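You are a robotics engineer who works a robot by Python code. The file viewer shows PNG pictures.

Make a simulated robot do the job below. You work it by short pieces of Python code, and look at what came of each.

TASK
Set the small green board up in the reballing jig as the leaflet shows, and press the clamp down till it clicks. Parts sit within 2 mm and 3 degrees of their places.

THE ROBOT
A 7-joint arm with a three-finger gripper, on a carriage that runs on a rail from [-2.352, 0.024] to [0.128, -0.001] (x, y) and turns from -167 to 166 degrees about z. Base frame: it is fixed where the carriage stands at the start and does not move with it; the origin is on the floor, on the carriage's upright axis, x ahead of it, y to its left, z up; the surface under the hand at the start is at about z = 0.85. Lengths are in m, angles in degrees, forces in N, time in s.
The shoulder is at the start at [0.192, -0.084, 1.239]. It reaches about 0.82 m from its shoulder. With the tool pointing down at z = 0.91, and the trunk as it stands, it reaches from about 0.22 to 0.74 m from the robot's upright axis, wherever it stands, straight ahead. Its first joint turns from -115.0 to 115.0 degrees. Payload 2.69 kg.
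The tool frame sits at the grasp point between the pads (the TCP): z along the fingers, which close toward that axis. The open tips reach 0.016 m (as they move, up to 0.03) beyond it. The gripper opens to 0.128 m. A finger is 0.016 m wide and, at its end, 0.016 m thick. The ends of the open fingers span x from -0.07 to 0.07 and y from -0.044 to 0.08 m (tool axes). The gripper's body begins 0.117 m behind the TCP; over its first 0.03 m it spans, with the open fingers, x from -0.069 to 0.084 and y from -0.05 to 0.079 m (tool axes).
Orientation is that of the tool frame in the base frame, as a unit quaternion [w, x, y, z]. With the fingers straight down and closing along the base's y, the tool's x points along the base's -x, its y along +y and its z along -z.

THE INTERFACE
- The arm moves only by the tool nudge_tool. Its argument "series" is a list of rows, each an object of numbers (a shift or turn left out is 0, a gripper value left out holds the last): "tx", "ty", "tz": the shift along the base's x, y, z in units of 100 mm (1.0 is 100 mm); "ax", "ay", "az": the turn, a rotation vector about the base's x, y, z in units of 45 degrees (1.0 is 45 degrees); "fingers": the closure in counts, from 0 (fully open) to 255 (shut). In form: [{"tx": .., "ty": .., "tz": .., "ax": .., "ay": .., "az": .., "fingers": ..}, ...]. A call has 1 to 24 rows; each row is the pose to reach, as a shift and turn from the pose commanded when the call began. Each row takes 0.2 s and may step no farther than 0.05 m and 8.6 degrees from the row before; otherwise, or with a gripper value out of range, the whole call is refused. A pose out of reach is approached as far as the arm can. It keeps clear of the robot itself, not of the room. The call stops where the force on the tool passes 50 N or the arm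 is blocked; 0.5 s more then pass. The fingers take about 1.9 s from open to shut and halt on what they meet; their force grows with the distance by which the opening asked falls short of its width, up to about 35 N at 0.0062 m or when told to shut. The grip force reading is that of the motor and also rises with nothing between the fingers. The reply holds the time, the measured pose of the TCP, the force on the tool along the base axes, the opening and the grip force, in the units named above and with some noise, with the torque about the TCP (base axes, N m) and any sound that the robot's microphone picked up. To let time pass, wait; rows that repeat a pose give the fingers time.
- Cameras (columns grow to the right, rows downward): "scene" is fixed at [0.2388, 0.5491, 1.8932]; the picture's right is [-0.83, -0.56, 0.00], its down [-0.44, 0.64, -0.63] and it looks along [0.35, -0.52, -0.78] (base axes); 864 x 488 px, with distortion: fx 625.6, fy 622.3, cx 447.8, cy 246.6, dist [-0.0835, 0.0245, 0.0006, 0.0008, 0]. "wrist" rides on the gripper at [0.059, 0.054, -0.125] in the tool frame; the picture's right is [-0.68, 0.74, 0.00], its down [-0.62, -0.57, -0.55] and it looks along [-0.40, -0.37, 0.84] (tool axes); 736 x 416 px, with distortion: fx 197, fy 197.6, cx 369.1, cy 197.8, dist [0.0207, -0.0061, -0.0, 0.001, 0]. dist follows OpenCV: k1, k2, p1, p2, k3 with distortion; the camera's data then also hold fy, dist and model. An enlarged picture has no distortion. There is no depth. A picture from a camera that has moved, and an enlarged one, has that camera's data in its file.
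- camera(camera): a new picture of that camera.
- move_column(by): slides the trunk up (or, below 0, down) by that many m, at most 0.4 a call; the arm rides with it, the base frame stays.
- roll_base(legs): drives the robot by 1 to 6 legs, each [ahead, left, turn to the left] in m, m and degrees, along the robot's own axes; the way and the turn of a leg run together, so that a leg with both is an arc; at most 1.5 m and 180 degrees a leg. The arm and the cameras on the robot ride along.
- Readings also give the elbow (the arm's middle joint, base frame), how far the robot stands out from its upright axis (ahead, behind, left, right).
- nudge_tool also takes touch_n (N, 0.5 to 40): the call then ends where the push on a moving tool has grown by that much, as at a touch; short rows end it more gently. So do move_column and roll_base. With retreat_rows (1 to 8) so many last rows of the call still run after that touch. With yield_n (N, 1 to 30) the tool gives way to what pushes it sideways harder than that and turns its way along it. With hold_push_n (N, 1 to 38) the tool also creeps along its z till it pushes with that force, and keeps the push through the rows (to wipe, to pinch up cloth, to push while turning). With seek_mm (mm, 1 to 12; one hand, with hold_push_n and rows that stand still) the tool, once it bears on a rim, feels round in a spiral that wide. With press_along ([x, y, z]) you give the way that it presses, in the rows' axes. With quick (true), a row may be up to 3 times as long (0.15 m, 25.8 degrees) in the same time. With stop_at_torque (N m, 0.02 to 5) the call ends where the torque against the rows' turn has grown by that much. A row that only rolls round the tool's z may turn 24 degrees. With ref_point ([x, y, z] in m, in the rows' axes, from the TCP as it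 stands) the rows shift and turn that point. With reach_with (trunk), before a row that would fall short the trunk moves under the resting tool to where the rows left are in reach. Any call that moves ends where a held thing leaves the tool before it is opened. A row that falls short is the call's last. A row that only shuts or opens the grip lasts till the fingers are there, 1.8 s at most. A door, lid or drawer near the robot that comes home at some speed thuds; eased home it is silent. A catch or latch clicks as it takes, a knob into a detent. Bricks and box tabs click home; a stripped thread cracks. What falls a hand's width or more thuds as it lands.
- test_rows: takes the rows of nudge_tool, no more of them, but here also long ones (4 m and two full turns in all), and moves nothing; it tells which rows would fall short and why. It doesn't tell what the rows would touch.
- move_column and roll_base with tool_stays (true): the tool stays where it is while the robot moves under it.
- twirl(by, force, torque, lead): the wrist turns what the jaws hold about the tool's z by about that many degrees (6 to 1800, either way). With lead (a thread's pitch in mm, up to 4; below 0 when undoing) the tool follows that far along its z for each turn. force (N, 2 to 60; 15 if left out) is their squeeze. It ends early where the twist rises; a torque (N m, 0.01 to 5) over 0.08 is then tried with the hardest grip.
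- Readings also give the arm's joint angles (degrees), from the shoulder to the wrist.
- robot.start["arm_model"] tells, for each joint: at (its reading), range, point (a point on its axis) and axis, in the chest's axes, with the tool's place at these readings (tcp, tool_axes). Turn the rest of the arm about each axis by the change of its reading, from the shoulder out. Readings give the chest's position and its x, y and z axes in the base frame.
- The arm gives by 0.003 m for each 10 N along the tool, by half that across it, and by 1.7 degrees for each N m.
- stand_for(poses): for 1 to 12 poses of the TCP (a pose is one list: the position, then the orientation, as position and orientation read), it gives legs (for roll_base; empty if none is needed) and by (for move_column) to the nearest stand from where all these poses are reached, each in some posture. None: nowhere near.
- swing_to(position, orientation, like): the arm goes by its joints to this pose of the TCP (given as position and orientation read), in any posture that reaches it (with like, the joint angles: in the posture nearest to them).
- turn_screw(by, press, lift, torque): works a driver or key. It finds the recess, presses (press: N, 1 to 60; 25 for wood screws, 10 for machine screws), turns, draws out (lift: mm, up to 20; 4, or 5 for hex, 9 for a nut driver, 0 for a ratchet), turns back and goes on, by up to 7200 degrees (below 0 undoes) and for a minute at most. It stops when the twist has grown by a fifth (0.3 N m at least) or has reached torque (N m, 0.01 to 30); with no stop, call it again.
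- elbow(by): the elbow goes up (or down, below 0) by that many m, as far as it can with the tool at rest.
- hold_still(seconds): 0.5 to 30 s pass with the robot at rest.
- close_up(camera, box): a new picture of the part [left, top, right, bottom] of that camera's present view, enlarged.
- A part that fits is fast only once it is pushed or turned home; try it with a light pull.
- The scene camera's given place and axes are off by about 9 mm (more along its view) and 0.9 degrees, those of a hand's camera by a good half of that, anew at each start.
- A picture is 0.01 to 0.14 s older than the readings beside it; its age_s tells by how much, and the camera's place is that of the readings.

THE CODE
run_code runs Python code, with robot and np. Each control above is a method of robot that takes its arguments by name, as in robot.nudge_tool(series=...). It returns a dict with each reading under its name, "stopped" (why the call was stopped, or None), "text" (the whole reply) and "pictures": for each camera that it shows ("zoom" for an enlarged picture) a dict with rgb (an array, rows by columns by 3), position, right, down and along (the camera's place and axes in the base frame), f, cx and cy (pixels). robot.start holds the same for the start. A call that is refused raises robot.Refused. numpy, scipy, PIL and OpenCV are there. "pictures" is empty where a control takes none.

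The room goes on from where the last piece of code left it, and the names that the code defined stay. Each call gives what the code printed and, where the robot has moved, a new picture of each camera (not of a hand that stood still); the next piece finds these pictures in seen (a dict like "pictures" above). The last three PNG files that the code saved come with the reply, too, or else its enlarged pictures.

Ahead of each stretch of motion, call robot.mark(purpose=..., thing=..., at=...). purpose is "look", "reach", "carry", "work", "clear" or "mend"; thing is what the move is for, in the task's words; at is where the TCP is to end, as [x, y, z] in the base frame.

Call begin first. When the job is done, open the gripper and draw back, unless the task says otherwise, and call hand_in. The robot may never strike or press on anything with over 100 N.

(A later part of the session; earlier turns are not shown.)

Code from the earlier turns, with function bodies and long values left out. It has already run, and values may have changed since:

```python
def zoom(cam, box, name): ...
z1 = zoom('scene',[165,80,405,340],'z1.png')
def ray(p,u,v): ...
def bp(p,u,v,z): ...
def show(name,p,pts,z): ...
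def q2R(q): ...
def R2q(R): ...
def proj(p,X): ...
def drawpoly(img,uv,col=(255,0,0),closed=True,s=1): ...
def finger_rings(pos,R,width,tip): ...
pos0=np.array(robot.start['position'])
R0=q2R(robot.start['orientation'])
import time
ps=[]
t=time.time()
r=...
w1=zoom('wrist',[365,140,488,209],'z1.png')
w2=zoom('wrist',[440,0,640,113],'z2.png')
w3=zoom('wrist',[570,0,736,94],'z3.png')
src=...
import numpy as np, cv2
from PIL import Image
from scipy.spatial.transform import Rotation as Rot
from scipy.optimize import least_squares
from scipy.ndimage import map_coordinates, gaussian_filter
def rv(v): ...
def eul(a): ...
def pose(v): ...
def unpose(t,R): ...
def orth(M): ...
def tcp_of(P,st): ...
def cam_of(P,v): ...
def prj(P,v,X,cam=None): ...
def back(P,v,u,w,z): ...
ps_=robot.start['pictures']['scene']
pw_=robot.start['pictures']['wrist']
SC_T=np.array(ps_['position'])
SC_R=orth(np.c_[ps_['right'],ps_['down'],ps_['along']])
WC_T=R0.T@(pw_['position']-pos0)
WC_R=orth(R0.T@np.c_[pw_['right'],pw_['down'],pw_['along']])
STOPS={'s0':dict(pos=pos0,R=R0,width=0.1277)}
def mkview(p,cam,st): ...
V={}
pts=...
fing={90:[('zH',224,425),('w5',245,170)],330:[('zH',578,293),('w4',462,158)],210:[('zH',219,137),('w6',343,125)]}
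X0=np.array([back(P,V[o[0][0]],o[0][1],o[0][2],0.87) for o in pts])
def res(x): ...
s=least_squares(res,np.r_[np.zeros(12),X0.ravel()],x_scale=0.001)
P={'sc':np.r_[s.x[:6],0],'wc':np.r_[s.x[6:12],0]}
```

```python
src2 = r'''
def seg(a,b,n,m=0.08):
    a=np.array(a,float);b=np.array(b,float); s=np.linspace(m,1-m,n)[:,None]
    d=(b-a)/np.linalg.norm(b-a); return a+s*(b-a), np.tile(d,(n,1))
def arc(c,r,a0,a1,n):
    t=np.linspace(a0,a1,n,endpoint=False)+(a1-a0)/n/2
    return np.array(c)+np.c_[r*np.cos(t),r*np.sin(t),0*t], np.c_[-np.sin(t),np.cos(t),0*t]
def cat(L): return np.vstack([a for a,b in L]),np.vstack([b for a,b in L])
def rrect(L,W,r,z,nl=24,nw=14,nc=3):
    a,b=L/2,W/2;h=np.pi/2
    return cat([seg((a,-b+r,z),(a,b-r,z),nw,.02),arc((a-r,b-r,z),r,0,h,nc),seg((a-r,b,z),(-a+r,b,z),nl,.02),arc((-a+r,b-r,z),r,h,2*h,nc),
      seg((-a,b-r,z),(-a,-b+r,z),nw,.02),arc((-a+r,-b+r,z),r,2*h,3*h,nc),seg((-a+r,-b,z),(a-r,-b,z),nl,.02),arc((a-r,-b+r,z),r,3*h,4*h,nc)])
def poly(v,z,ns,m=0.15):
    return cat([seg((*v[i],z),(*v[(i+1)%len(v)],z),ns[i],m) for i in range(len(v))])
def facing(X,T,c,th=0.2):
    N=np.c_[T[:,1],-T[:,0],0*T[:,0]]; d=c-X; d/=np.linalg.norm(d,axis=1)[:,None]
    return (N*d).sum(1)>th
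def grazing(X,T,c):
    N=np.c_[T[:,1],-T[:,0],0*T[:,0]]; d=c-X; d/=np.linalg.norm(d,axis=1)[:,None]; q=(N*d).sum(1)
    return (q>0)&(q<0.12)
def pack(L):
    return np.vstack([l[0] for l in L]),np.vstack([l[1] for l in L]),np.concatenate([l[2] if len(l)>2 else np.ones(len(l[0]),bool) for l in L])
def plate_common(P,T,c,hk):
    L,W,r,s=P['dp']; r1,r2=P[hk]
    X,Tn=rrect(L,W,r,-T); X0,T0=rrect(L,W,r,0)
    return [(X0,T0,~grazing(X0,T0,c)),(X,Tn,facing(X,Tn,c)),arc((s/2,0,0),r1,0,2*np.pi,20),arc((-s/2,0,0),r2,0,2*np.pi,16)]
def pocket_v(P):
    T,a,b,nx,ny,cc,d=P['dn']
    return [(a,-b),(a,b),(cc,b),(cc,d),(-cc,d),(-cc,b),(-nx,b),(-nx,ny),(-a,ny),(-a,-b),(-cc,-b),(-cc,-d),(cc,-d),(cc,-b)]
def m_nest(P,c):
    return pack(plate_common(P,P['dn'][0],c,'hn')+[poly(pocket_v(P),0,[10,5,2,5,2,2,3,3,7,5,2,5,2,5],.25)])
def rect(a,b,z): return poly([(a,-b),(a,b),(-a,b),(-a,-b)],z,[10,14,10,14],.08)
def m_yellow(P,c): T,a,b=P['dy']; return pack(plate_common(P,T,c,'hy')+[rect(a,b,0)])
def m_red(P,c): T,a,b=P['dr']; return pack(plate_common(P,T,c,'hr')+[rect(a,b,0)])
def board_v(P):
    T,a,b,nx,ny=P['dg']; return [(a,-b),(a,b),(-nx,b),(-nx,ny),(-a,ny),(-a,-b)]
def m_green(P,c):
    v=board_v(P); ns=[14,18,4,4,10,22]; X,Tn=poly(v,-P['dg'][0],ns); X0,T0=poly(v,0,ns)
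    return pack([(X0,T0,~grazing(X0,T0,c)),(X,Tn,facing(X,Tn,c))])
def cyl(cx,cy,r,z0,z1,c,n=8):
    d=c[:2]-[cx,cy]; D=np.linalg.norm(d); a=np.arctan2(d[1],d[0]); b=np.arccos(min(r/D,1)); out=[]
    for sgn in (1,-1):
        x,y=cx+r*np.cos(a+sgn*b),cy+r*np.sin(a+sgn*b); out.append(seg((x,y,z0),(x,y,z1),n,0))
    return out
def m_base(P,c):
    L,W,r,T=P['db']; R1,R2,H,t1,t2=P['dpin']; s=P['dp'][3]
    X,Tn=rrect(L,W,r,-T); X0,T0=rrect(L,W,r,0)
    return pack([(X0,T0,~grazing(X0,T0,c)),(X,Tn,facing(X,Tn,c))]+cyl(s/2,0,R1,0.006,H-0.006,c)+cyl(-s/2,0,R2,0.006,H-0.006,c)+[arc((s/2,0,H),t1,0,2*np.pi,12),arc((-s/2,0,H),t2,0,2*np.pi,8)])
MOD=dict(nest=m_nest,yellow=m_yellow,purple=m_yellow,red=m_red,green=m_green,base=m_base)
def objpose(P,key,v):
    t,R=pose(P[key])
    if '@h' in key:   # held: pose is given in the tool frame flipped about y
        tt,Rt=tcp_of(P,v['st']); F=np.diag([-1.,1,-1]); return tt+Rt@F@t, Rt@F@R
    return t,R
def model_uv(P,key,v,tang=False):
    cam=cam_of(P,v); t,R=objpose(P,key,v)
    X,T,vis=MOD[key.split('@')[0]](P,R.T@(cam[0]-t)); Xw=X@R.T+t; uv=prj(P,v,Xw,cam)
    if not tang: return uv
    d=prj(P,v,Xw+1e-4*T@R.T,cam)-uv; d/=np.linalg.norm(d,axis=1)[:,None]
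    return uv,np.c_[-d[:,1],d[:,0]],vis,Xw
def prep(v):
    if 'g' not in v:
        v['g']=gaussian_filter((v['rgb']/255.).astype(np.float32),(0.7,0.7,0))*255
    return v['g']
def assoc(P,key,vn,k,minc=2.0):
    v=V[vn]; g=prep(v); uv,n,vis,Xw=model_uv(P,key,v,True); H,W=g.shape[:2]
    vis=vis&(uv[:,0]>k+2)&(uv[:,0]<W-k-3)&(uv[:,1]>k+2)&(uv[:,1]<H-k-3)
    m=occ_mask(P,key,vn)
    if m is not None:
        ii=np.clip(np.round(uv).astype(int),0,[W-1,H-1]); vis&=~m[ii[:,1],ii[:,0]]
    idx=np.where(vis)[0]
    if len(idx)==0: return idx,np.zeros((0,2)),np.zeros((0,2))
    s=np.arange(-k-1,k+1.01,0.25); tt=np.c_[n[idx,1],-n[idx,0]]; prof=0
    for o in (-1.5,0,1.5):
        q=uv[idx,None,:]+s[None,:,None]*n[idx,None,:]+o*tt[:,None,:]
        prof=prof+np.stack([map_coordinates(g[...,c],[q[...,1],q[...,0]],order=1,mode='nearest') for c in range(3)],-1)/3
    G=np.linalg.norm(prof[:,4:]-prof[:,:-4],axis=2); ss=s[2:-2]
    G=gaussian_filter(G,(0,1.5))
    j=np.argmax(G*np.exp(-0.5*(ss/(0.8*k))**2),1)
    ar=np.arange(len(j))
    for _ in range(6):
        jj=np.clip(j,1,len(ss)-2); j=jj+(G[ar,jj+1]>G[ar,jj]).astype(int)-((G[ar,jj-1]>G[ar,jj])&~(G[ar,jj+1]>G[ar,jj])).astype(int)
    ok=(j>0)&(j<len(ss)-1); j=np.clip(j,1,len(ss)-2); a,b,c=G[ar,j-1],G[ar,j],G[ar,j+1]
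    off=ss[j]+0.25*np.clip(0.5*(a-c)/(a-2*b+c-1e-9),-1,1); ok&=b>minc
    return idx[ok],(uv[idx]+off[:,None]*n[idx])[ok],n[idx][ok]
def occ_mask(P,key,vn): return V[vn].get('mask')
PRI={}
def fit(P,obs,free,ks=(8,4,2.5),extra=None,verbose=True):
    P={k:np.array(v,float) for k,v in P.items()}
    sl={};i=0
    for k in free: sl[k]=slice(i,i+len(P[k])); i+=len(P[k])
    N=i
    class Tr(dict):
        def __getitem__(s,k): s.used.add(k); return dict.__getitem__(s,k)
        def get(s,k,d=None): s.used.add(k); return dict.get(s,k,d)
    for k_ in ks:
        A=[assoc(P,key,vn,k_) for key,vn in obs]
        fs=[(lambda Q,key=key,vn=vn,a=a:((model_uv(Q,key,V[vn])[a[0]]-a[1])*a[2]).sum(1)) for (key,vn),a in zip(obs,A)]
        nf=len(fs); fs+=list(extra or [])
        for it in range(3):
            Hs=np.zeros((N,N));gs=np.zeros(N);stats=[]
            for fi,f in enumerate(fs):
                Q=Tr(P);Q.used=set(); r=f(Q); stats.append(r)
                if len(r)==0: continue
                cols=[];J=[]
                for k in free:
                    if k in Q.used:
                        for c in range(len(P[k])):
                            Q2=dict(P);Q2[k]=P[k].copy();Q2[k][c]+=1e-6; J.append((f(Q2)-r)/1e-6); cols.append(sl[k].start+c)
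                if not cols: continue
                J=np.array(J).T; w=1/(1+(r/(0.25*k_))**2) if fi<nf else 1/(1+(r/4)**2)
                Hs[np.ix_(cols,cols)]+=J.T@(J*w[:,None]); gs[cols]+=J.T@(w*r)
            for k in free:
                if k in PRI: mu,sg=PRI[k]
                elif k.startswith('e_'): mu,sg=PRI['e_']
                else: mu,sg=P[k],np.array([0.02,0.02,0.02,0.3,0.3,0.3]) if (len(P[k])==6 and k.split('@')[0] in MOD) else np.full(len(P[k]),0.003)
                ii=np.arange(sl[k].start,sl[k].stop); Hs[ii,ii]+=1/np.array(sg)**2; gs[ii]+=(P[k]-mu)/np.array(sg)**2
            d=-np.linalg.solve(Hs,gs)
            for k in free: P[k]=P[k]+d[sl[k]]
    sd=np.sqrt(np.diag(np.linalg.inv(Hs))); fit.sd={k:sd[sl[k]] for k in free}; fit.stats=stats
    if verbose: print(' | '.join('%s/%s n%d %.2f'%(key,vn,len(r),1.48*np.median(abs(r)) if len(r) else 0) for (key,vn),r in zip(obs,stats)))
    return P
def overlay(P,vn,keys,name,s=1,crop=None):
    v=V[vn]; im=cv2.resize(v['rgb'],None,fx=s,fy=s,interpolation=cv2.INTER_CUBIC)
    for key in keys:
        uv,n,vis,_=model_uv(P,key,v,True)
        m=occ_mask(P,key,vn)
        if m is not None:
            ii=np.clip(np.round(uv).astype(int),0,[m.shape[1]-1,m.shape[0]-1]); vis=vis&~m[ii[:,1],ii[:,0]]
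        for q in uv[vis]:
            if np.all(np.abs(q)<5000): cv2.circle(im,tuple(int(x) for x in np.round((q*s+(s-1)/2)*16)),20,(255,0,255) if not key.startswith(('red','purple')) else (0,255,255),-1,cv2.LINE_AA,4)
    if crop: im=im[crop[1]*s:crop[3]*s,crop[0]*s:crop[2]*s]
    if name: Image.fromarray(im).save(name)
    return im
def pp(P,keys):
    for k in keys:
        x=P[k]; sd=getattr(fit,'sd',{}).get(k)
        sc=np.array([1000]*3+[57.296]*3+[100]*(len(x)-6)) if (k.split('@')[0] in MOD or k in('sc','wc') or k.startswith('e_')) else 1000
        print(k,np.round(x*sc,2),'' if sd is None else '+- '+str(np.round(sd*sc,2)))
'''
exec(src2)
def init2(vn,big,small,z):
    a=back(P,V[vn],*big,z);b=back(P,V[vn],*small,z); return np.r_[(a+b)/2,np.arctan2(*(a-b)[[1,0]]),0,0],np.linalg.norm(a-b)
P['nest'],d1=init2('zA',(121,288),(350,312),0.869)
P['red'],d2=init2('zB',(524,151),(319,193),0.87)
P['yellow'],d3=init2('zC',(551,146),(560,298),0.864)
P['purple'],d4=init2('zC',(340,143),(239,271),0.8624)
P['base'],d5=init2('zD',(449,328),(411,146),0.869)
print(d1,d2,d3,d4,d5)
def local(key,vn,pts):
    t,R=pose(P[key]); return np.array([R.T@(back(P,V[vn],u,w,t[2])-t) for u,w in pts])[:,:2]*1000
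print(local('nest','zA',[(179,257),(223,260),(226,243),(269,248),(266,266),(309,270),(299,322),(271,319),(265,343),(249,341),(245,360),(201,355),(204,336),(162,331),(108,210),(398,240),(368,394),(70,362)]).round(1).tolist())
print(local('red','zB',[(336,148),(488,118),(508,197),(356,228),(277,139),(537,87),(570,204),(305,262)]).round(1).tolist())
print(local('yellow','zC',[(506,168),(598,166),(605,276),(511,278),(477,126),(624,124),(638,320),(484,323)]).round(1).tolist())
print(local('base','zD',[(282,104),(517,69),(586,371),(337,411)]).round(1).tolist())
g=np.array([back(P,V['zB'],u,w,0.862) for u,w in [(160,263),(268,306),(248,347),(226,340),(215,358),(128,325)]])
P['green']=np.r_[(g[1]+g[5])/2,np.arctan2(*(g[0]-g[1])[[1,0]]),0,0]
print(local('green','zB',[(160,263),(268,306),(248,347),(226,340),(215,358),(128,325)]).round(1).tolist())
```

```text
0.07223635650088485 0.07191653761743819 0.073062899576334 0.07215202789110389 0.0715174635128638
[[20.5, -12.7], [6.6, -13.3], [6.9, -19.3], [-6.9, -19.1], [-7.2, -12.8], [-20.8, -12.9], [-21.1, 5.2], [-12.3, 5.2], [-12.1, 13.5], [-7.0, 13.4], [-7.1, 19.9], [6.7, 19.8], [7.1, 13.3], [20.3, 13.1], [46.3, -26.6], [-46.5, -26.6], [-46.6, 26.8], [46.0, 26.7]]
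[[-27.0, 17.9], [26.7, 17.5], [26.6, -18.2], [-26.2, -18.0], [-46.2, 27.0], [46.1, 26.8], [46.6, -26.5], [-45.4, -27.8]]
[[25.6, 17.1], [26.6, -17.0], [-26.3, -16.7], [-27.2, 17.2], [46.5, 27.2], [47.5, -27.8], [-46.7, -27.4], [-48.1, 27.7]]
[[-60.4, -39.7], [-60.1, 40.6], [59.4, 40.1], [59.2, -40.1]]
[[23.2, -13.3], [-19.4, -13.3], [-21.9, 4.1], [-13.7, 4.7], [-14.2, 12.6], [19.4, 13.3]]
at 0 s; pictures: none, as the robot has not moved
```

```python
P['dp']=np.array([0.0925,0.0535,0.004,0.072]); 
P['hn']=np.array([0.004,0.0027]);P['hy']=P['hn'].copy();P['hr']=P['hn'].copy()
P['dn']=np.array([0.008,0.0207,0.0131,0.0122,0.0052,0.007,0.0195]); P['dy']=np.array([0.005,0.0265,0.017]); P['dr']=np.array([0.009,0.0267,0.0179])
P['dg']=np.array([0.004,0.0203,0.0128,0.012,0.005]); P['db']=np.array([0.1196,0.080,0.005,0.014]); P['dpin']=np.array([0.0037,0.0025,0.022,0.0024,0.001])
PRI['sc']=(np.zeros(7),np.r_[0.009,0.009,0.02,[np.radians(0.9)]*3,0.004]); PRI['wc']=(np.zeros(7),np.r_[0.005,0.005,0.01,[np.radians(0.6)]*3,0.004])
PRI['e_']=(np.zeros(6),np.r_[[0.0002]*3,[np.radians(0.04)]*3])
# green: PnP start from its corners
gc=np.array([(160,263),(268,306),(248,347),(226,340),(215,358),(128,325)],float)
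def gres(x):
    t,R=pose(x); v=np.array(board_v(P))[[0,5,4,3,2,1]]; X=np.c_[v,np.zeros(6)]@R.T+t
    return np.r_[(prj(P,V['zB'],X)-gc).ravel(),(x[2]-0.866)/0.003]
s=least_squares(gres,P['green']); P['green']=s.x; print(s.fun.round(1)); pp(P,['green'])
def fing_mask(v):
    hsv=cv2.cvtColor(v['rgb'],cv2.COLOR_RGB2HSV); m=((hsv[...,0]>80)&(hsv[...,0]<97)&(hsv[...,1]>70)&(hsv[...,2]>25)).astype(np.uint8)
    m=cv2.morphologyEx(m,cv2.MORPH_OPEN,np.ones((5,5),np.uint8)); return cv2.dilate(m,np.ones((13,13),np.uint8))>0
for n in ('w1','w2','w3'): V[n]['mask']=fing_mask(V[n])
V['w2']['mask'][350:,195:375]=True
def ex_fing(Q):
    r=[]
    for a,o in fing.items():
        t,R=tcp_of(Q,'s0'); c=t+R@np.array([0.072*np.cos(np.radians(a)),0.072*np.sin(np.radians(a)),0.014])
        for n,u,w in o: r+=list((prj(Q,V[n],c)[0]-[u,w])/3.0)
    return np.array(r)
OBS=[('nest','zA'),('nest','w3'),('red','zB'),('green','zB'),('yellow','zC'),('yellow','w1'),('purple','zC'),('purple','w1'),('base','zD'),('base','w2')]
objs=['nest','red','green','yellow','purple','base']; dims=['dp','hn','hy','hr','dn','dy','dr','dg','db','dpin']
P1=fit(P,OBS,objs,ks=(14,10,6,4))
P1=fit(P1,OBS,objs+dims+['sc','wc'],ks=(5,3,2.5),extra=[ex_fing])
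pp(P1,objs+dims+['sc','wc'])
Image.fromarray(np.vstack([overlay(P1,'zA',['nest','base'],None),overlay(P1,'zB',['red','green','base'],None)])).save('z1.png')
Image.fromarray(np.vstack([overlay(P1,'w1',['yellow','purple'],None),overlay(P1,'w2',['base'],None),overlay(P1,'w3',['nest'],None)[:200]])).save('z2.png')
```

```text
[-0.4  0.6  2.  -0.7  0.   1.  -0.7 -0.7  0.4  0.2 -1.3 -0.5 -0.7]
green [834.69  63.64 863.87  15.24  -8.97  -3.41] 
nest/zA n210 0.86 | nest/w3 n120 1.20 | red/zB n185 0.47 | green/zB n62 0.31 | yellow/zC n165 1.11 | yellow/w1 n210 0.89 | purple/zC n191 0.67 | purple/w1 n199 0.61 | base/zD n130 0.88 | base/w2 n143 1.05
nest/zA n207 0.12 | nest/w3 n120 0.13 | red/zB n185 0.10 | green/zB n60 0.16 | yellow/zC n165 0.19 | yellow/w1 n189 0.16 | purple/zC n214 0.10 | purple/w1 n199 0.14 | base/zD n130 0.18 | base/w2 n142 0.17
nest [687.86 167.46 866.19  27.36  -0.29   2.15] +- [1.83 2.73 2.76 0.17 0.32 0.32]
red [ 810.21  -23.74  864.21 -130.36    1.14    0.21] +- [2.45 2.32 3.16 0.29 0.44 0.35]
green [936.43 -12.79 687.63   9.45  -1.23 -22.12] +- [ 9.5   8.6  16.14  4.74  8.54  3.78]
yellow [ 670.01 -243.95  861.53  -55.99   -1.07   -1.85] +- [1.63 1.38 2.29 0.17 0.28 0.36]
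purple [ 755.61 -196.53  859.96  -86.62    0.31   -0.72] +- [2.02 1.55 2.41 0.18 0.31 0.31]
base [636.69   2.58 866.85 134.48  -0.67   0.31] +- [1.47 1.87 2.25 0.17 0.27 0.33]
dp [93.04 54.69  3.42 72.69] +- [0.57 0.33 0.15 0.44]
hn [4.16 2.67] +- [0.06 0.09]
hy [4.09 2.57] +- [0.05 0.05]
hr [4.14 2.64] +- [0.09 0.1 ]
dn [ 7.   20.51 13.52 12.1   5.    6.99 20.18] +- [0.11 0.16 0.1  0.2  0.21 0.13 0.14]
dy [ 3.95 26.24 17.15] +- [0.09 0.17 0.11]
dr [ 8.03 27.17 18.15] +- [0.15 0.19 0.14]
dg [ 4.08 20.5  12.75 12.77  4.98] +- [1.81 1.4  2.97 0.96 3.  ]
db [121.31  80.95   4.23  15.99] +- [0.73 0.5  0.29 0.24]
dpin [ 3.99  2.53 21.2   2.34  0.75] +- [0.07 0.06 0.21 0.08 0.12]
sc [ -8.61 -13.49  -3.76   0.48   0.85   0.07   0.05] +- [5.43 5.2  7.48 0.27 0.29 0.2  0.34]
wc [-5.51 -1.   14.13  0.9  -0.06 -0.03 -0.08] +- [0.92 0.71 0.55 0.26 0.31 0.18 0.27]
at 0 s; pictures: z1.png, z2.png
```

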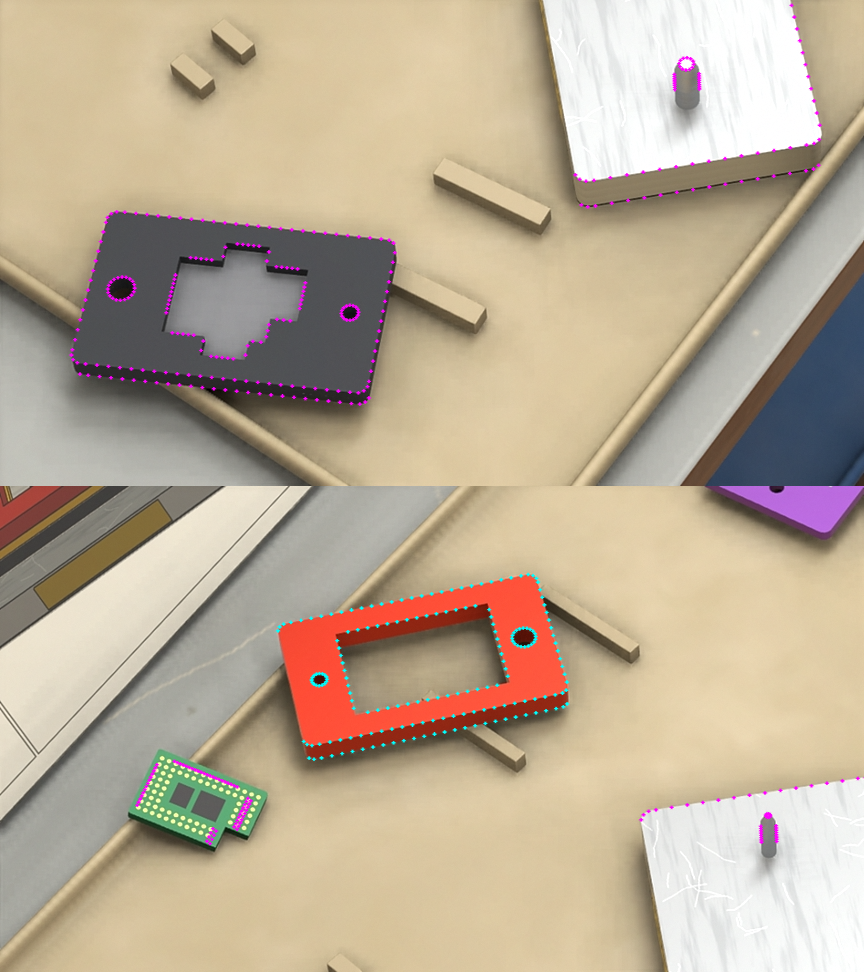

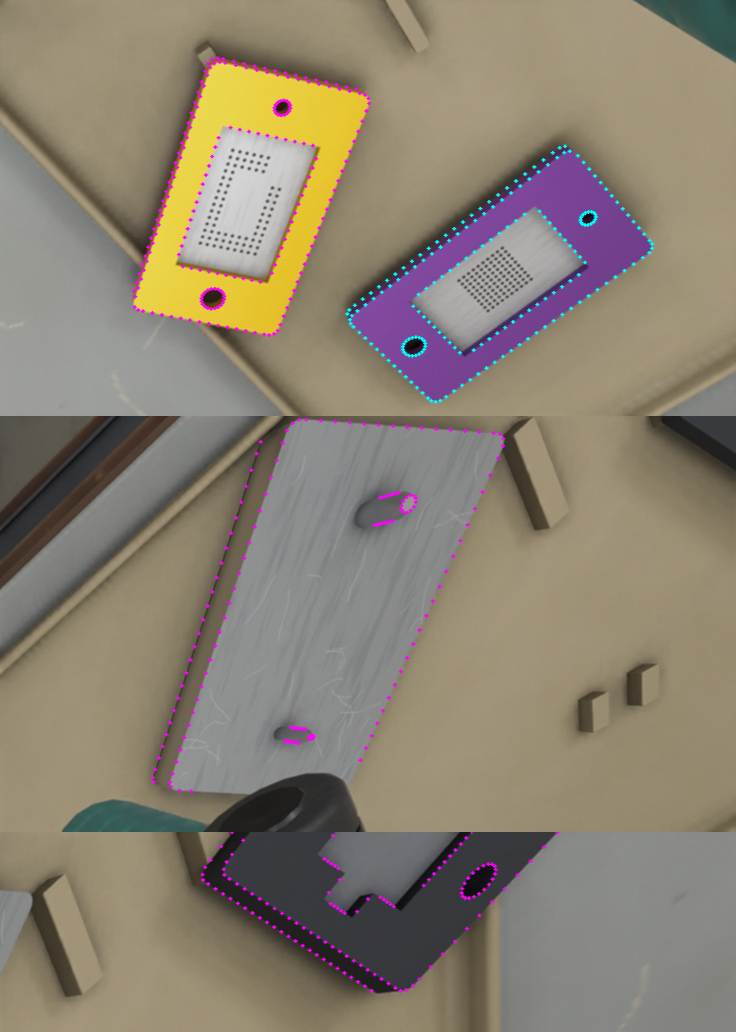

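```python
src3=r'''
def inpoly(v,Q):
    c=(np.array(v)*1e5).astype(np.float32); return np.array([cv2.pointPolygonTest(c,(float(q[0]*1e5),float(q[1]*1e5)),True) for q in Q])/1e5
def wall_edges(v,ns,depth,c,m,top_on_wall=True):
    X0,T0=poly(v,0,ns,m); X,T=poly(v,-depth,ns,m)
    N=np.c_[-T[:,1],T[:,0],0*T[:,0]]; d=c-X; d/=np.linalg.norm(d,axis=1)[:,None]; q=(N*d).sum(1)
    up=X+d*(depth/np.maximum(d[:,2:3],1e-3))
    visb=(q>0.1)&(inpoly(v,up)>0.0002) if wall_edges.vis else q>0.1
    return [(X0,T0,(q<-0.02)|((q>0.4)&top_on_wall)),(X,T,visb)]
wall_edges.vis=False
def m_nest(P,c):
    return pack(plate_common(P,P['dn'][0],c,'hn')+wall_edges(pocket_v(P),[10,5,2,5,2,2,3,3,7,5,2,5,2,5],P['dnd'][0],c,.25,np.linalg.norm(c)<0.25))
def m_yellow(P,c):
    T,a,b=P['dy']; return pack(plate_common(P,T,c,'hy')+wall_edges([(a,-b),(a,b),(-a,b),(-a,-b)],[10,14,10,14],P['dyd'][0],c,.08,False))
_muv=model_uv
def model_uv(P,key,v,tang=False):
    wall_edges.vis=tang; return _muv(P,key,v,tang)
'''
exec(src3)
P1['dnd']=np.array([0.003]);P1['dyd']=np.array([0.003]); P1['dg']=np.array([0.003,0.0203,0.0128,0.012,0.005])
P=P1
def gres(x):
    t,R=pose(x); v=np.array(board_v(P))[[0,5,4,3,2,1]]; X=np.c_[v,np.zeros(6)]@R.T+t
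    return np.r_[(prj(P,V['zB'],X)-gc).ravel(),(x[2]-0.859)/0.001]
P['green']=least_squares(gres,np.r_[0.835,0.063,0.86,0.26,-0.15,0]).x
def ex_level(Q): return np.r_[Q['base'][4:6],Q['purple'][4:6]]/np.radians(0.05)
def ex_gz(Q):
    t,R=pose(Q['green']); T,a,b,nx,ny=Q['dg']; low=(t+R@[-a,ny,-T])[2]
    return np.array([(low-(Q['base'][2]-Q['db'][3]))/0.0003])
dims=['dp','hn','hy','hr','dn','dnd','dy','dyd','dr','dg','db','dpin']
P=fit(P,OBS,objs+dims+['sc','wc'],ks=(3,3,2.5,2.5),extra=[ex_fing,ex_level,ex_gz])
pp(P,objs+dims+['sc','wc'])
overlay(P,'zB',['green'],'z1.png',4,(100,230,300,390))
# leaflet
V['z1']=mkview(z1,'scene','s0')
b1=back(P,V['z1'],412,466,0.848); b2=back(P,V['z1'],636,227,0.848); b3=back(P,V['z1'],282,392,0.848); print('leaflet foot',b1,b2,b3)
for z in (0.98,1.0,1.02,1.04,1.06): print(z,back(P,V['z1'],230,245,z),back(P,V['z1'],513,17,z))
print('rim',back(P,V['zB'],60,408,0.856),back(P,V['zB'],250,215,0.856),back(P,V['zA'],30,283,0.856),back(P,V['zA'],300,463,0.856),back(P,V['zC'],400,58,0.856),back(P,V['zC'],750,228,0.856))
F=np.diag([-1.,1,-1])
def Rt(psi): return rv([0,0,np.radians(psi)])@F
poses=[[0.688,0.167,0.885]+R2q(Rt(27)),[0.637,0.003,0.89]+R2q(Rt(134.5)),[0.835,0.06,0.88]+R2q(pose(P['green'])[1]@F),[0.83,0.06,0.95]+R2q(pose(P['green'])[1]@F),[0.67,-0.244,0.885]+R2q(Rt(124)),[0.637,0.003,0.89]+R2q(Rt(-45.5)),[0.81,-0.024,0.885]+R2q(Rt(49.6)),[0.81,-0.024,0.96]+R2q(Rt(49.6))]
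print(robot.stand_for(poses=[[float(x) for x in p] for p in poses])['text'])
```

```text
nest/zA n207 0.11 | nest/w3 n120 0.11 | red/zB n185 0.10 | green/zB n94 0.06 | yellow/zC n165 0.21 | yellow/w1 n188 0.16 | purple/zC n214 0.10 | purple/w1 n199 0.14 | base/zD n130 0.10 | base/w2 n142 0.12
nest [690.26 165.9  866.79  27.35  -0.75   1.63] +- [1.59 2.09 2.15 0.16 0.13 0.18]
red [ 812.48  -25.13  866.86 -130.36    1.36    0.9 ] +- [2.18 1.74 2.78 0.29 0.32 0.24]
green [843.19  60.79 856.89  16.29 -13.67 -11.52] +- [ 2.39  1.83  2.56  3.85  6.59 13.12]
yellow [ 672.44 -244.96  863.65  -56.01   -1.66   -1.42] +- [1.18 0.8  2.11 0.17 0.11 0.21]
purple [ 757.92 -197.61  862.87  -86.63    0.     -0.01] +- [1.64 0.87 2.15 0.17 0.05 0.05]
base [639.14   1.3  867.55 134.47  -0.01   0.  ] +- [1.12 1.19 2.06 0.16 0.05 0.05]
dp [92.9  54.59  3.41 72.59] +- [0.55 0.32 0.15 0.42]
hn [4.16 2.67] +- [0.05 0.09]
hy [4.08 2.57] +- [0.05 0.05]
hr [4.13 2.63] +- [0.09 0.1 ]
dn [ 6.99 20.48 13.49 12.08  4.99  7.01 20.15] +- [0.1  0.15 0.1  0.2  0.21 0.11 0.14]
dnd [3.] +- [3.]
dy [ 3.94 26.2  17.11] +- [0.09 0.16 0.11]
dyd [3.] +- [3.]
dr [ 8.02 27.13 18.12] +- [0.15 0.18 0.14]
dg [ 0.   20.32 12.63 11.94  4.49] +- [0.34 0.42 0.99 0.43 0.43]
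db [121.16  80.8    4.28  16.33] +- [0.7  0.48 0.28 0.18]
dpin [ 3.98  2.53 21.18  2.34  0.75] +- [0.06 0.06 0.21 0.07 0.12]
sc [-3.13 -2.96 -1.83  1.06  0.56  0.34  0.04] +- [2.87 1.86 6.89 0.08 0.13 0.13 0.33]
wc [-6.08 -2.51 13.85  0.26  0.15  0.11 -0.06] +- [0.41 0.33 0.56 0.09 0.13 0.13 0.26]
leaflet foot [0.8972 0.1843 0.848 ] [ 0.9119 -0.2393  0.848 ] [1.0893 0.1937 0.848 ]
0.98 [1.184  0.1315 0.98  ] [ 1.2015 -0.3649  0.98  ]
1.0 [1.1634 0.1406 1.    ] [ 1.1805 -0.3449  1.    ]
1.02 [1.1429 0.1498 1.02  ] [ 1.1596 -0.325   1.02  ]
1.04 [1.1223 0.1589 1.04  ] [ 1.1387 -0.305   1.04  ]
1.06 [1.1017 0.168  1.06  ] [ 1.1177 -0.2851  1.06  ]
rim [0.8575 0.1151 0.856 ] [0.8567 0.0171 0.856 ] [0.7528 0.1931 0.856 ] [0.6432 0.1946 0.856 ] [ 0.7686 -0.2887  0.856 ] [ 0.6139 -0.2879  0.856 ]
legs: [[0.1251, -0.0013, 0.0], [0.0, 0.0, 15.0]]
by: 0.0
at 0 s; pictures: scene, wrist, z1.png
```

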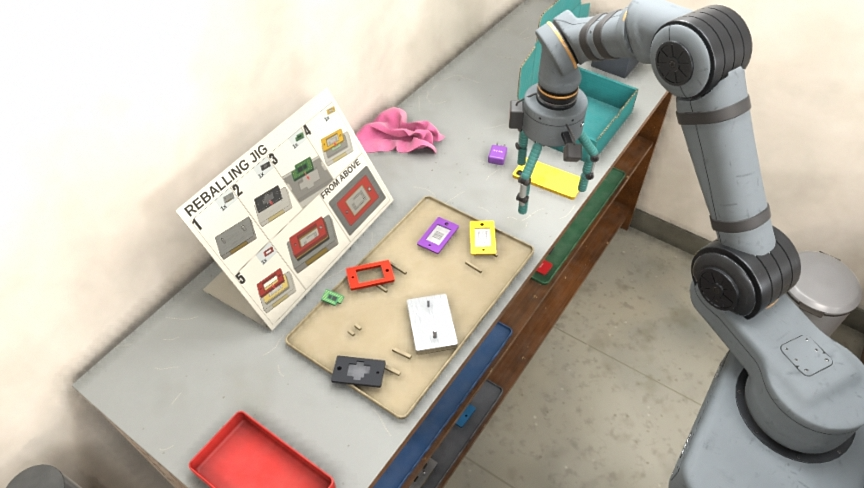

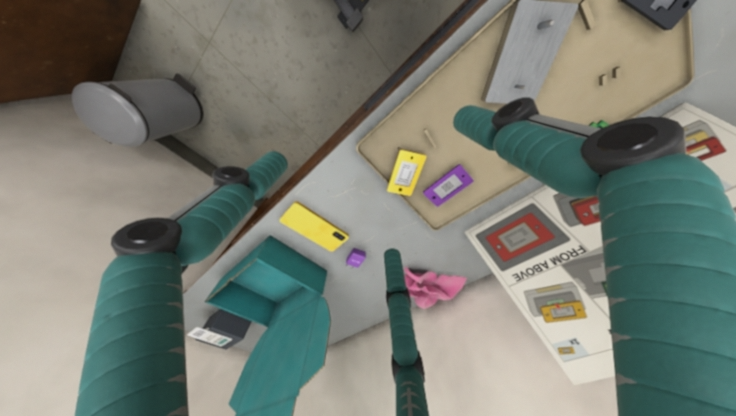

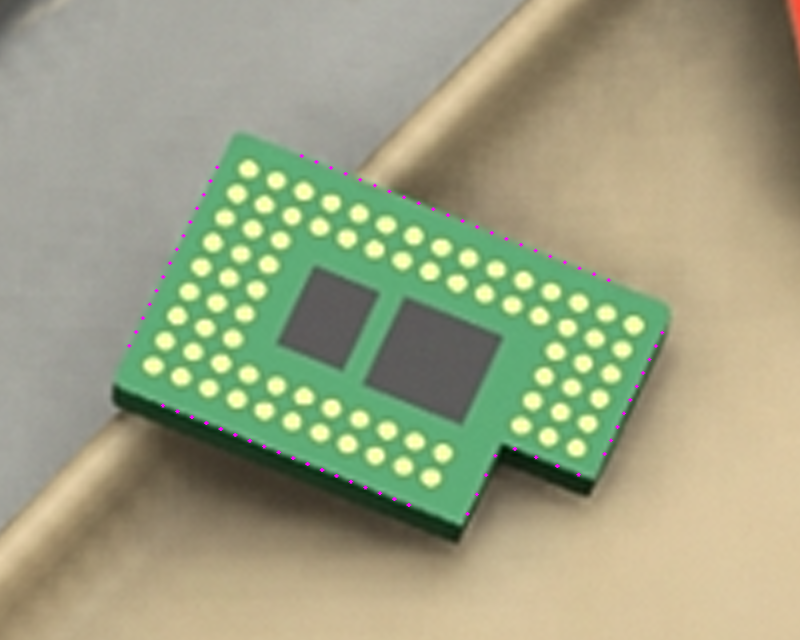

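```python
robot.mark(purpose='reach',thing='dark nest plate',at=[0.685,0.176,0.888])
r=robot.roll_base(legs=[[0.1251,-0.0013,0.0],[0.0,0.0,15.0]])
print(r['text']); last=r
```

```text
time_s: 2.3
position: [0.7115, -0.0786, 1.1141]
orientation: [0.0, -0.131, 0.991, 0.001]
ft_force: [0.1, -0.5, -0.1]
moment: [0.01, -0.03, 0.0]
width: 0.1277
grasp_force: 0.0
joint angles: [32.4, -10.7, 28.6, 95.0, -18.1, 66.2, -39.8]
elbow: [0.4979, -0.0517, 1.4938]
trunk travel left (down, up): [-0.876, 0.114]
robot x, y, heading: [0.1265, -0.0014, 15.1]
stands out: [0.627, 2.621, 0.839, 0.286]
chest position: [0.124, -0.0011, 1.2596]
chest axes: [[0.9659, 0.2587, 0.0004], [-0.2587, 0.9659, 0.0002], [-0.0003, -0.0003, 1.0]]
at 2 s; pictures: scene, wrist
```

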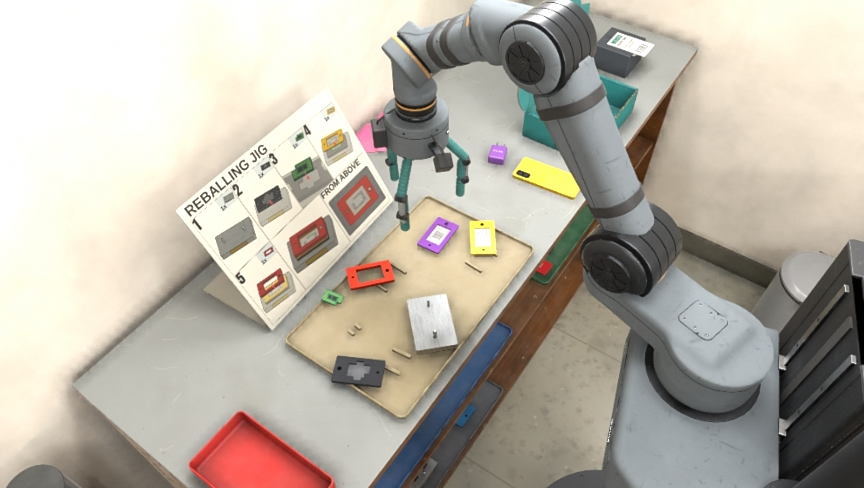

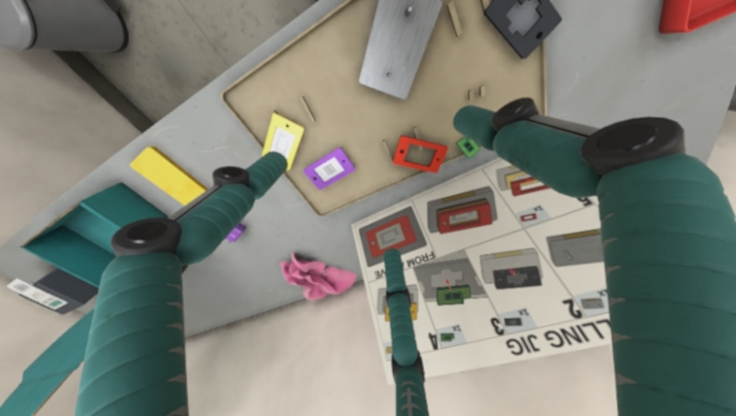

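```python
src4=r'''
def stop(name,r=None):
    p=robot.camera(camera='wrist')['pictures']['wrist']
    Rc=orth(np.c_[p['right'],p['down'],p['along']]); R=Rc@WC_R.T; pos=p['position']-R@WC_T
    r=r or last
    STOPS[name]=dict(pos=pos,R=R,width=r['width']); P['e_'+name]=np.zeros(6); P['f_'+name]=np.array([r['width']/2+0.008,tipdepth(r['width'])])
    return pos,R
def tipdepth(w): return np.interp(w,[0,0.03,0.08,0.128],[0.03,0.03,0.0255,0.016])
def fullpix(cam,Y):
    p=robot.start['pictures'][cam]; a=Y[:,0]/Y[:,2];b=Y[:,1]/Y[:,2]
    k1,k2,p1,p2,k3=p['dist']; r2=np.minimum(a*a+b*b,4.5); s=1+k1*r2+k2*r2*r2
    return np.c_[p['cx']+p['f']*(a*s+2*p1*a*b+p2*(r2+2*a*a)),p['cy']+p['fy']*(b*s+p1*(r2+2*b*b)+2*p2*a*b)]
def snap_pts(cam,st,Xw,name,margin=4,navg=1):
    o,R,_=cam_of(P,dict(cam=cam,st=st)); Y=(Xw-o)@R
    if (Y[:,2]<0.01).any(): return None
    uv=fullpix(cam,Y); W,H=(864,488) if cam=='scene' else (736,416)
    ins=(uv[:,0]>0)&(uv[:,0]<W)&(uv[:,1]>0)&(uv[:,1]<H)
    if ins.mean()<0.25: return None
    lo=uv[ins].min(0)-margin;hi=uv[ins].max(0)+margin; c=(lo+hi)/2; k=min(1,max((hi-lo)[0]/W,(hi-lo)[1]/H,1/6)); hw=np.array([W,H])*k/2
    c=np.clip(c,hw,np.array([W,H])-hw); box=[int(round(x)) for x in np.r_[c-hw,c+hw]]
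    ps=[robot.close_up(camera=cam,box=box)['pictures']['zoom'] for _ in range(navg)]
    v=mkview(ps[0],cam,st); v['rgb']=np.mean([p['rgb'] for p in ps],0).round().astype(np.uint8); v['mask']=fing_mask(v); V[name]=v; return name
def snap(cam,st,key,navg=1):
    v=dict(cam=cam,st=st,f=1,cx=0,cy=0); Xw=model_uv(P,key,v,True)[3]
    n=snap_pts(cam,st,Xw,cam[0]+st+key.split('@')[0],navg=navg)
    return [(key,n)] if n else []
def finger_model(P,st,c,angs=(90,210,330)):
    Rr,tip=P['f_'+st]; rf,rho=P['df']; L=[]
    for a in angs:
        cx,cy=Rr*np.cos(np.radians(a)),Rr*np.sin(np.radians(a))
        L+=cyl(cx,cy,rf,tip-0.018,tip-0.005,c,6)
        ph=np.linspace(0.12,np.pi-0.12,18); X=np.tile([cx,cy,tip-rho],(18,1))
        for _ in range(3):
            d=X-c; d/=np.linalg.norm(d,axis=1)[:,None]; d0=np.array([cx,cy,tip])-c
            u=np.cross(d0,[0,0,1.]);u/=np.linalg.norm(u); w=np.cross([0,0,1.],u); w*=-np.sign(w@d0)
            h=np.cos(ph)[:,None]*u+np.sin(ph)[:,None]*w; nz=-(h*d).sum(1)/d[:,2]; n=h+np.c_[0*nz,0*nz,nz]; n/=np.linalg.norm(n,axis=1)[:,None]
            X=np.array([cx,cy,tip-rho])+(rf-rho)*h+rho*n
        T=np.cross(n,d); L.append((X,T/np.linalg.norm(T,axis=1)[:,None]))
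    return pack(L)
def model_uv(P,key,v,tang=False):
    wall_edges.vis=tang; cam=cam_of(P,v)
    if key.startswith('fing'):
        t,R=tcp_of(P,v['st']); X,T,vis=finger_model(P,v['st'],R.T@(cam[0]-t),(int(key[4:]),) if key[4:] else (90,210,330))
    else:
        t,R=objpose(P,key,v); X,T,vis=MOD[key.split('@')[0]](P,R.T@(cam[0]-t))
    Xw=X@R.T+t; uv=prj(P,v,Xw,cam)
    if not tang: return uv
    d=prj(P,v,Xw+1e-4*T@R.T,cam)-uv; d/=np.linalg.norm(d,axis=1)[:,None]
    return uv,np.c_[-d[:,1],d[:,0]],vis,Xw
def occ_mask(P,key,vn):
    if key.startswith('fing'): return None
    m=V[vn].get('mask'); m2=V[vn].get('mask_'+key)
    return m if m2 is None else (m2 if m is None else m|m2)
PADS=np.array([(i-7,j-4) for i in range(15) for j in range(9) if (i<3 or i>11 or j<2 or j>6) and not (i<4 and j>5)],float)
def pad_uv(P,key,v):
    t,R=objpose(P,key,v); return prj(P,v,np.c_[PADS*P['dpad'][0],np.full(len(PADS),0.0001)]@R.T+t)
def pad_obs(P,key,vn,tol=0.45):
    v=V[vn]; uv=pad_uv(P,key,v); g=prep(v)[...,0]
    from scipy.spatial import cKDTree
    sp=np.median(cKDTree(uv).query(uv,2)[0][:,1]); dog=gaussian_filter(g,sp*0.2)-gaussian_filter(g,sp*0.32)
    from scipy.ndimage import maximum_filter
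    ys,xs=np.where((dog==maximum_filter(dog,3))&(dog>4)); ok=(ys>0)&(xs>0)&(ys<g.shape[0]-1)&(xs<g.shape[1]-1); ys,xs=ys[ok],xs[ok]
    if v.get('mask') is not None: ok=~v['mask'][ys,xs]; ys,xs=ys[ok],xs[ok]
    dx=0.5*(dog[ys,xs-1]-dog[ys,xs+1])/(dog[ys,xs-1]-2*dog[ys,xs]+dog[ys,xs+1]); dy=0.5*(dog[ys-1,xs]-dog[ys+1,xs])/(dog[ys-1,xs]-2*dog[ys,xs]+dog[ys+1,xs])
    pk=np.c_[xs+dx,ys+dy]; d,j=cKDTree(pk).query(uv); idx=np.where(d<tol*sp)[0]; q=pk[j[idx]]
    f=lambda Q:((pad_uv(Q,key,v)[idx]-q)/0.7).ravel()
    f.n=len(idx); return f
'''
exec(src4)
P['df']=np.array([0.008,0.002]); P['dpad']=np.array([0.0024]); P['f_s0']=np.array([0.07185,0.016]); P['dg']=np.array([0.003,0.0202,0.0129,0.012,0.0046])
P['green'][3:]=np.radians([14,-10,-2.5])
print(stop('s1'))
O1=[]
for k in objs: O1+=snap('wrist','s1',k)
O1+=snap('scene','s1','fing')
print(O1)
Image.fromarray(np.vstack([np.hstack([overlay(P,O1[i][1],[O1[i][0]],None) for i in (j,j+1)]) for j in (0,2,4)])).save('z1.png')
overlay(P,O1[-1][1],['fing'],'z2.png');
```

```text
(array([ 0.7111, -0.077 ,  1.1143]), array([[-0.9654, -0.2607,  0.0019],
       [-0.2607,  0.9654, -0.0019],
       [-0.0013, -0.0023, -1.    ]]))
[('nest', 'ws1nest'), ('red', 'ws1red'), ('green', 'ws1green'), ('yellow', 'ws1yellow'), ('purple', 'ws1purple'), ('base', 'ws1base'), ('fing', 'ss1fing')]
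at 2 s; pictures: z1.png, z2.png
```

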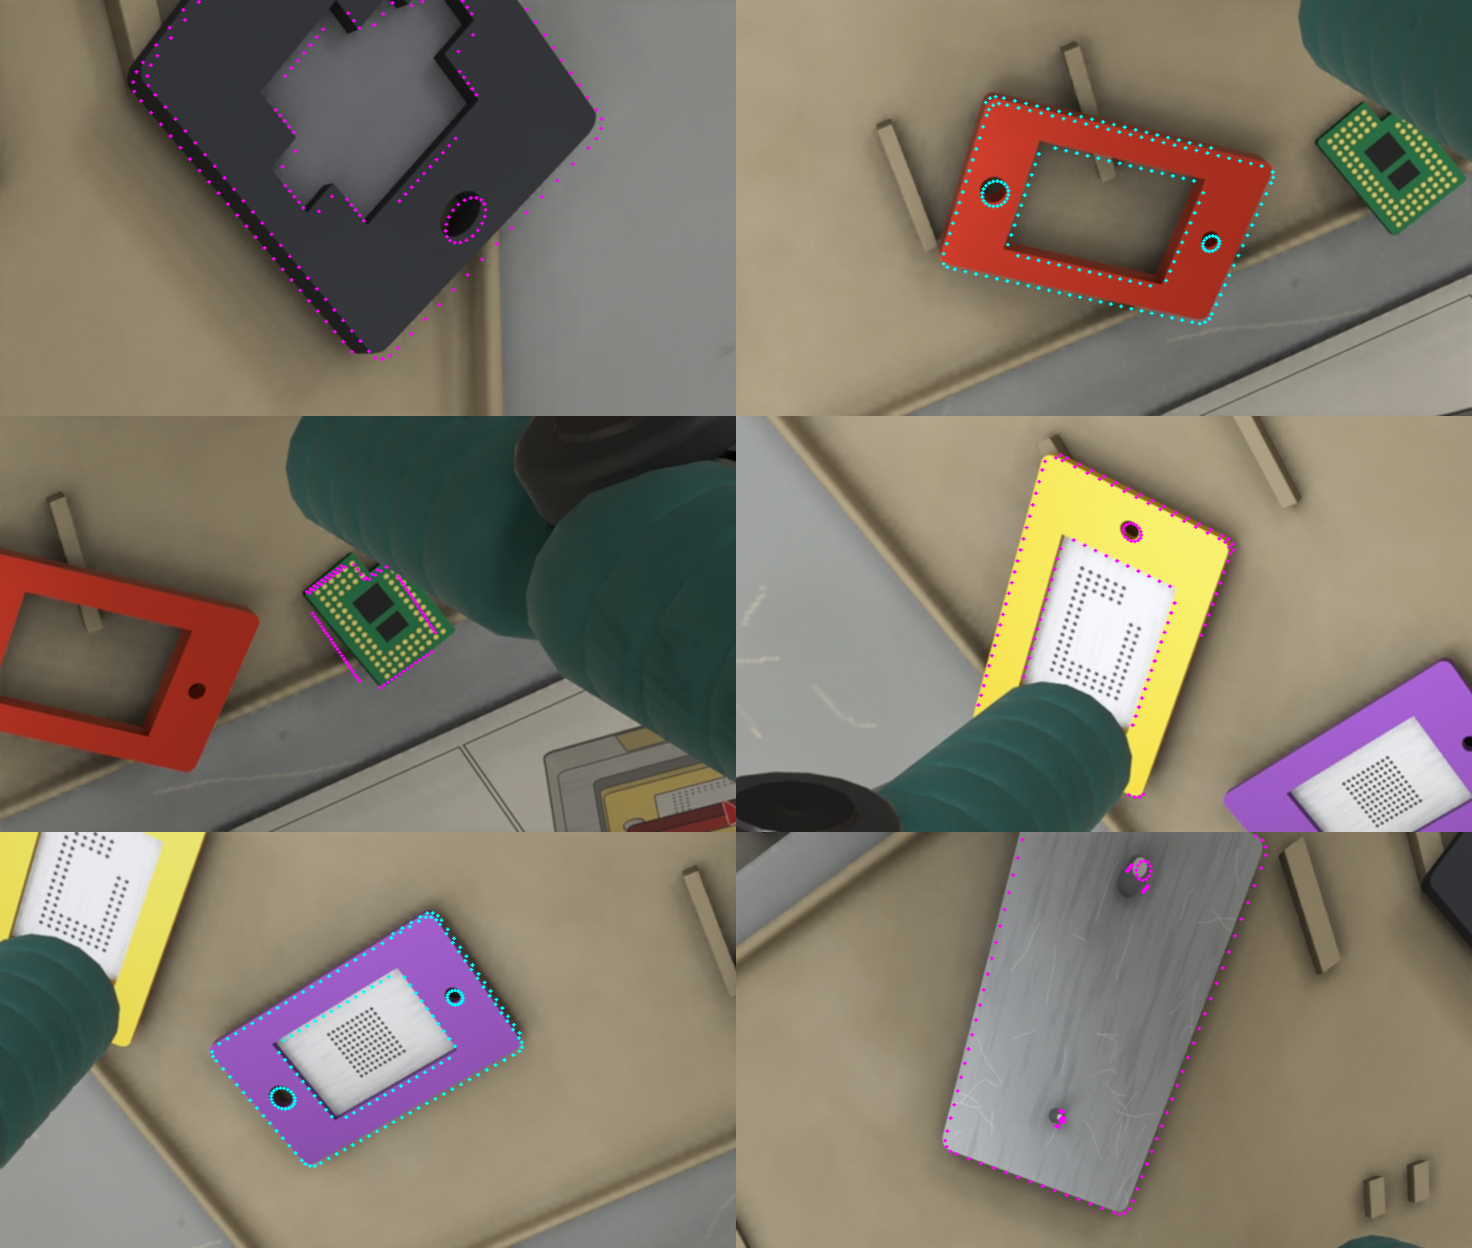

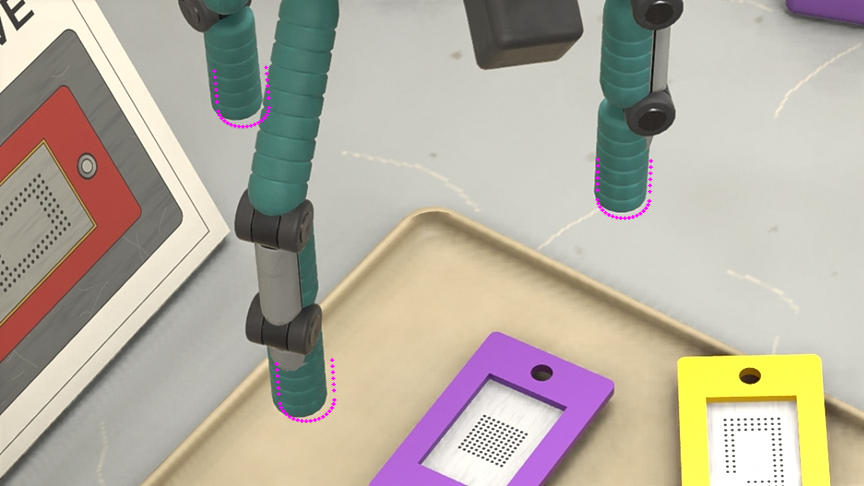

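```python
print(seen['wrist']['position'], robot.camera(camera='wrist')['pictures']['wrist']['position'], last['pictures'].get('wrist',{}).get('position'))
PRI['f_s0']=(np.array([0.07185,0.016]),[0.0003,0.0005]); PRI['f_s1']=PRI['f_s0']; PRI['df']=(np.array([0.008,0.002]),[0.0003,0.001])
PRI['e_s0']=(np.zeros(6),np.r_[[0.001]*3,[np.radians(0.1)]*3]); PRI['e_s1']=(np.zeros(6),np.r_[[0.0005]*3,[np.radians(0.07)]*3])
OF=[('fing','zH'),('fing330','w4'),('fing90','w5'),('fing210','w6')]
ALL=[o for o in OBS+O1+OF if o[0]!='green']
fr=[o for o in objs if o!='green']+[d for d in dims if d!='dg']+['sc','wc','e_s0','e_s1','f_s0','f_s1','df']
t=time.time()
P2=fit(P,ALL,fr,ks=(10,8,5,3,2.5),extra=[ex_level]); print(time.time()-t)
pp(P2,fr)
Image.fromarray(np.vstack([np.hstack([overlay(P2,O1[i][1],[O1[i][0]],None) for i in (0,1)]),np.hstack([overlay(P2,'w4',['fing'],None),overlay(P2,'w5',['fing'],None)]),np.hstack([overlay(P2,'w6',['fing'],None),overlay(P2,'ss1fing',['fing'],None)[20:436,:736]])])).save('z1.png')
```

```text
[ 0.6401 -0.04    1.2397] [ 0.6401 -0.04    1.2397] None
Traceback (most recent call last):
  File "code16", line 9, in <module>
    P2=fit(P,ALL,fr,ks=(10,8,5,3,2.5),extra=[ex_level]); print(time.time()-t)
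KeyError: 'e_s0'
at 2 s; pictures: none, as the robot has not moved
```

```python
P['e_s0']=np.zeros(6)
t=time.time()
P2=fit(P,ALL,fr,ks=(10,8,5,3,2.5),extra=[ex_level]); print(time.time()-t)
pp(P2,fr)
Image.fromarray(np.vstack([np.hstack([overlay(P2,O1[i][1],[O1[i][0]],None) for i in (0,1)]),np.hstack([overlay(P2,'w4',['fing'],None),overlay(P2,'w5',['fing'],None)]),np.hstack([overlay(P2,'w6',['fing'],None),overlay(P2,'ss1fing',['fing'],None)[20:436,:736]])])).save('z1.png')
```

```text
nest/zA n204 0.15 | nest/w3 n120 0.13 | red/zB n185 0.11 | yellow/zC n165 0.18 | yellow/w1 n212 0.16 | purple/zC n214 0.10 | purple/w1 n199 0.10 | base/zD n130 0.17 | base/w2 n142 0.10 | nest/ws1nest n157 0.20 | red/ws1red n187 0.15 | yellow/ws1yellow n133 0.17 | purple/ws1purple n188 0.11 | base/ws1base n119 0.12 | fing/ss1fing n90 0.21 | fing/zH n90 0.21 | fing330/w4 n30 0.54 | fing90/w5 n27 0.74 | fing210/w6 n30 0.26
5.411703824996948
nest [687.82 163.33 869.1   27.48  -0.82   1.43] +- [0.6  0.85 0.99 0.07 0.09 0.12]
red [ 808.79  -25.12  869.7  -130.15    1.5     0.94] +- [0.67 0.6  0.98 0.1  0.15 0.15]
yellow [ 671.09 -243.01  865.95  -55.88   -1.7    -1.45] +- [0.57 0.66 0.97 0.08 0.09 0.16]
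purple [ 755.46 -195.97  865.37  -86.52   -0.     -0.01] +- [0.62 0.62 0.99 0.08 0.05 0.05]
base [637.6    0.44 869.79 134.59   0.01  -0.01] +- [0.54 0.59 0.94 0.07 0.04 0.05]
dp [91.85 53.99  3.33 71.78] +- [0.24 0.14 0.11 0.19]
hn [4.13 2.64] +- [0.04 0.08]
hy [4.04 2.55] +- [0.04 0.04]
hr [4.08 2.59] +- [0.06 0.06]
dn [ 6.85 20.3  13.33 11.91  4.93  6.94 19.91] +- [0.08 0.07 0.05 0.13 0.09 0.07 0.07]
dnd [3.] +- [3.]
dy [ 0.02 25.91 16.94] +- [0.08 0.08 0.05]
dyd [3.] +- [3.]
dr [ 7.88 26.84 17.9 ] +- [0.13 0.09 0.07]
db [119.83  79.94   4.25  16.11] +- [0.32 0.22 0.23 0.16]
dpin [ 3.95  2.5  20.94  2.31  0.77] +- [0.05 0.05 0.16 0.06 0.08]
sc [ 0.44 -1.87  9.04  1.11  0.46  0.27  0.13] +- [1.27 1.2  3.86 0.05 0.06 0.05 0.24]
wc [-6.07 -3.03 14.72  0.3   0.2   0.11 -0.03] +- [0.17 0.33 0.59 0.05 0.06 0.02 0.15]
e_s0 [ 0.1   0.82 -0.87 -0.04 -0.11  0.09] +- [0.57 0.57 0.5  0.05 0.05 0.06]
e_s1 [-0.03 -0.2   0.22  0.03  0.07 -0.03] +- [0.46 0.45 0.45 0.05 0.05 0.06]
f_s0 [71.97 15.73] +- [0.18 0.37]
f_s1 [71.98 16.22] +- [0.18 0.37]
df [7.87 2.38] +- [0.03 0.45]
at 2 s; pictures: z1.png
```

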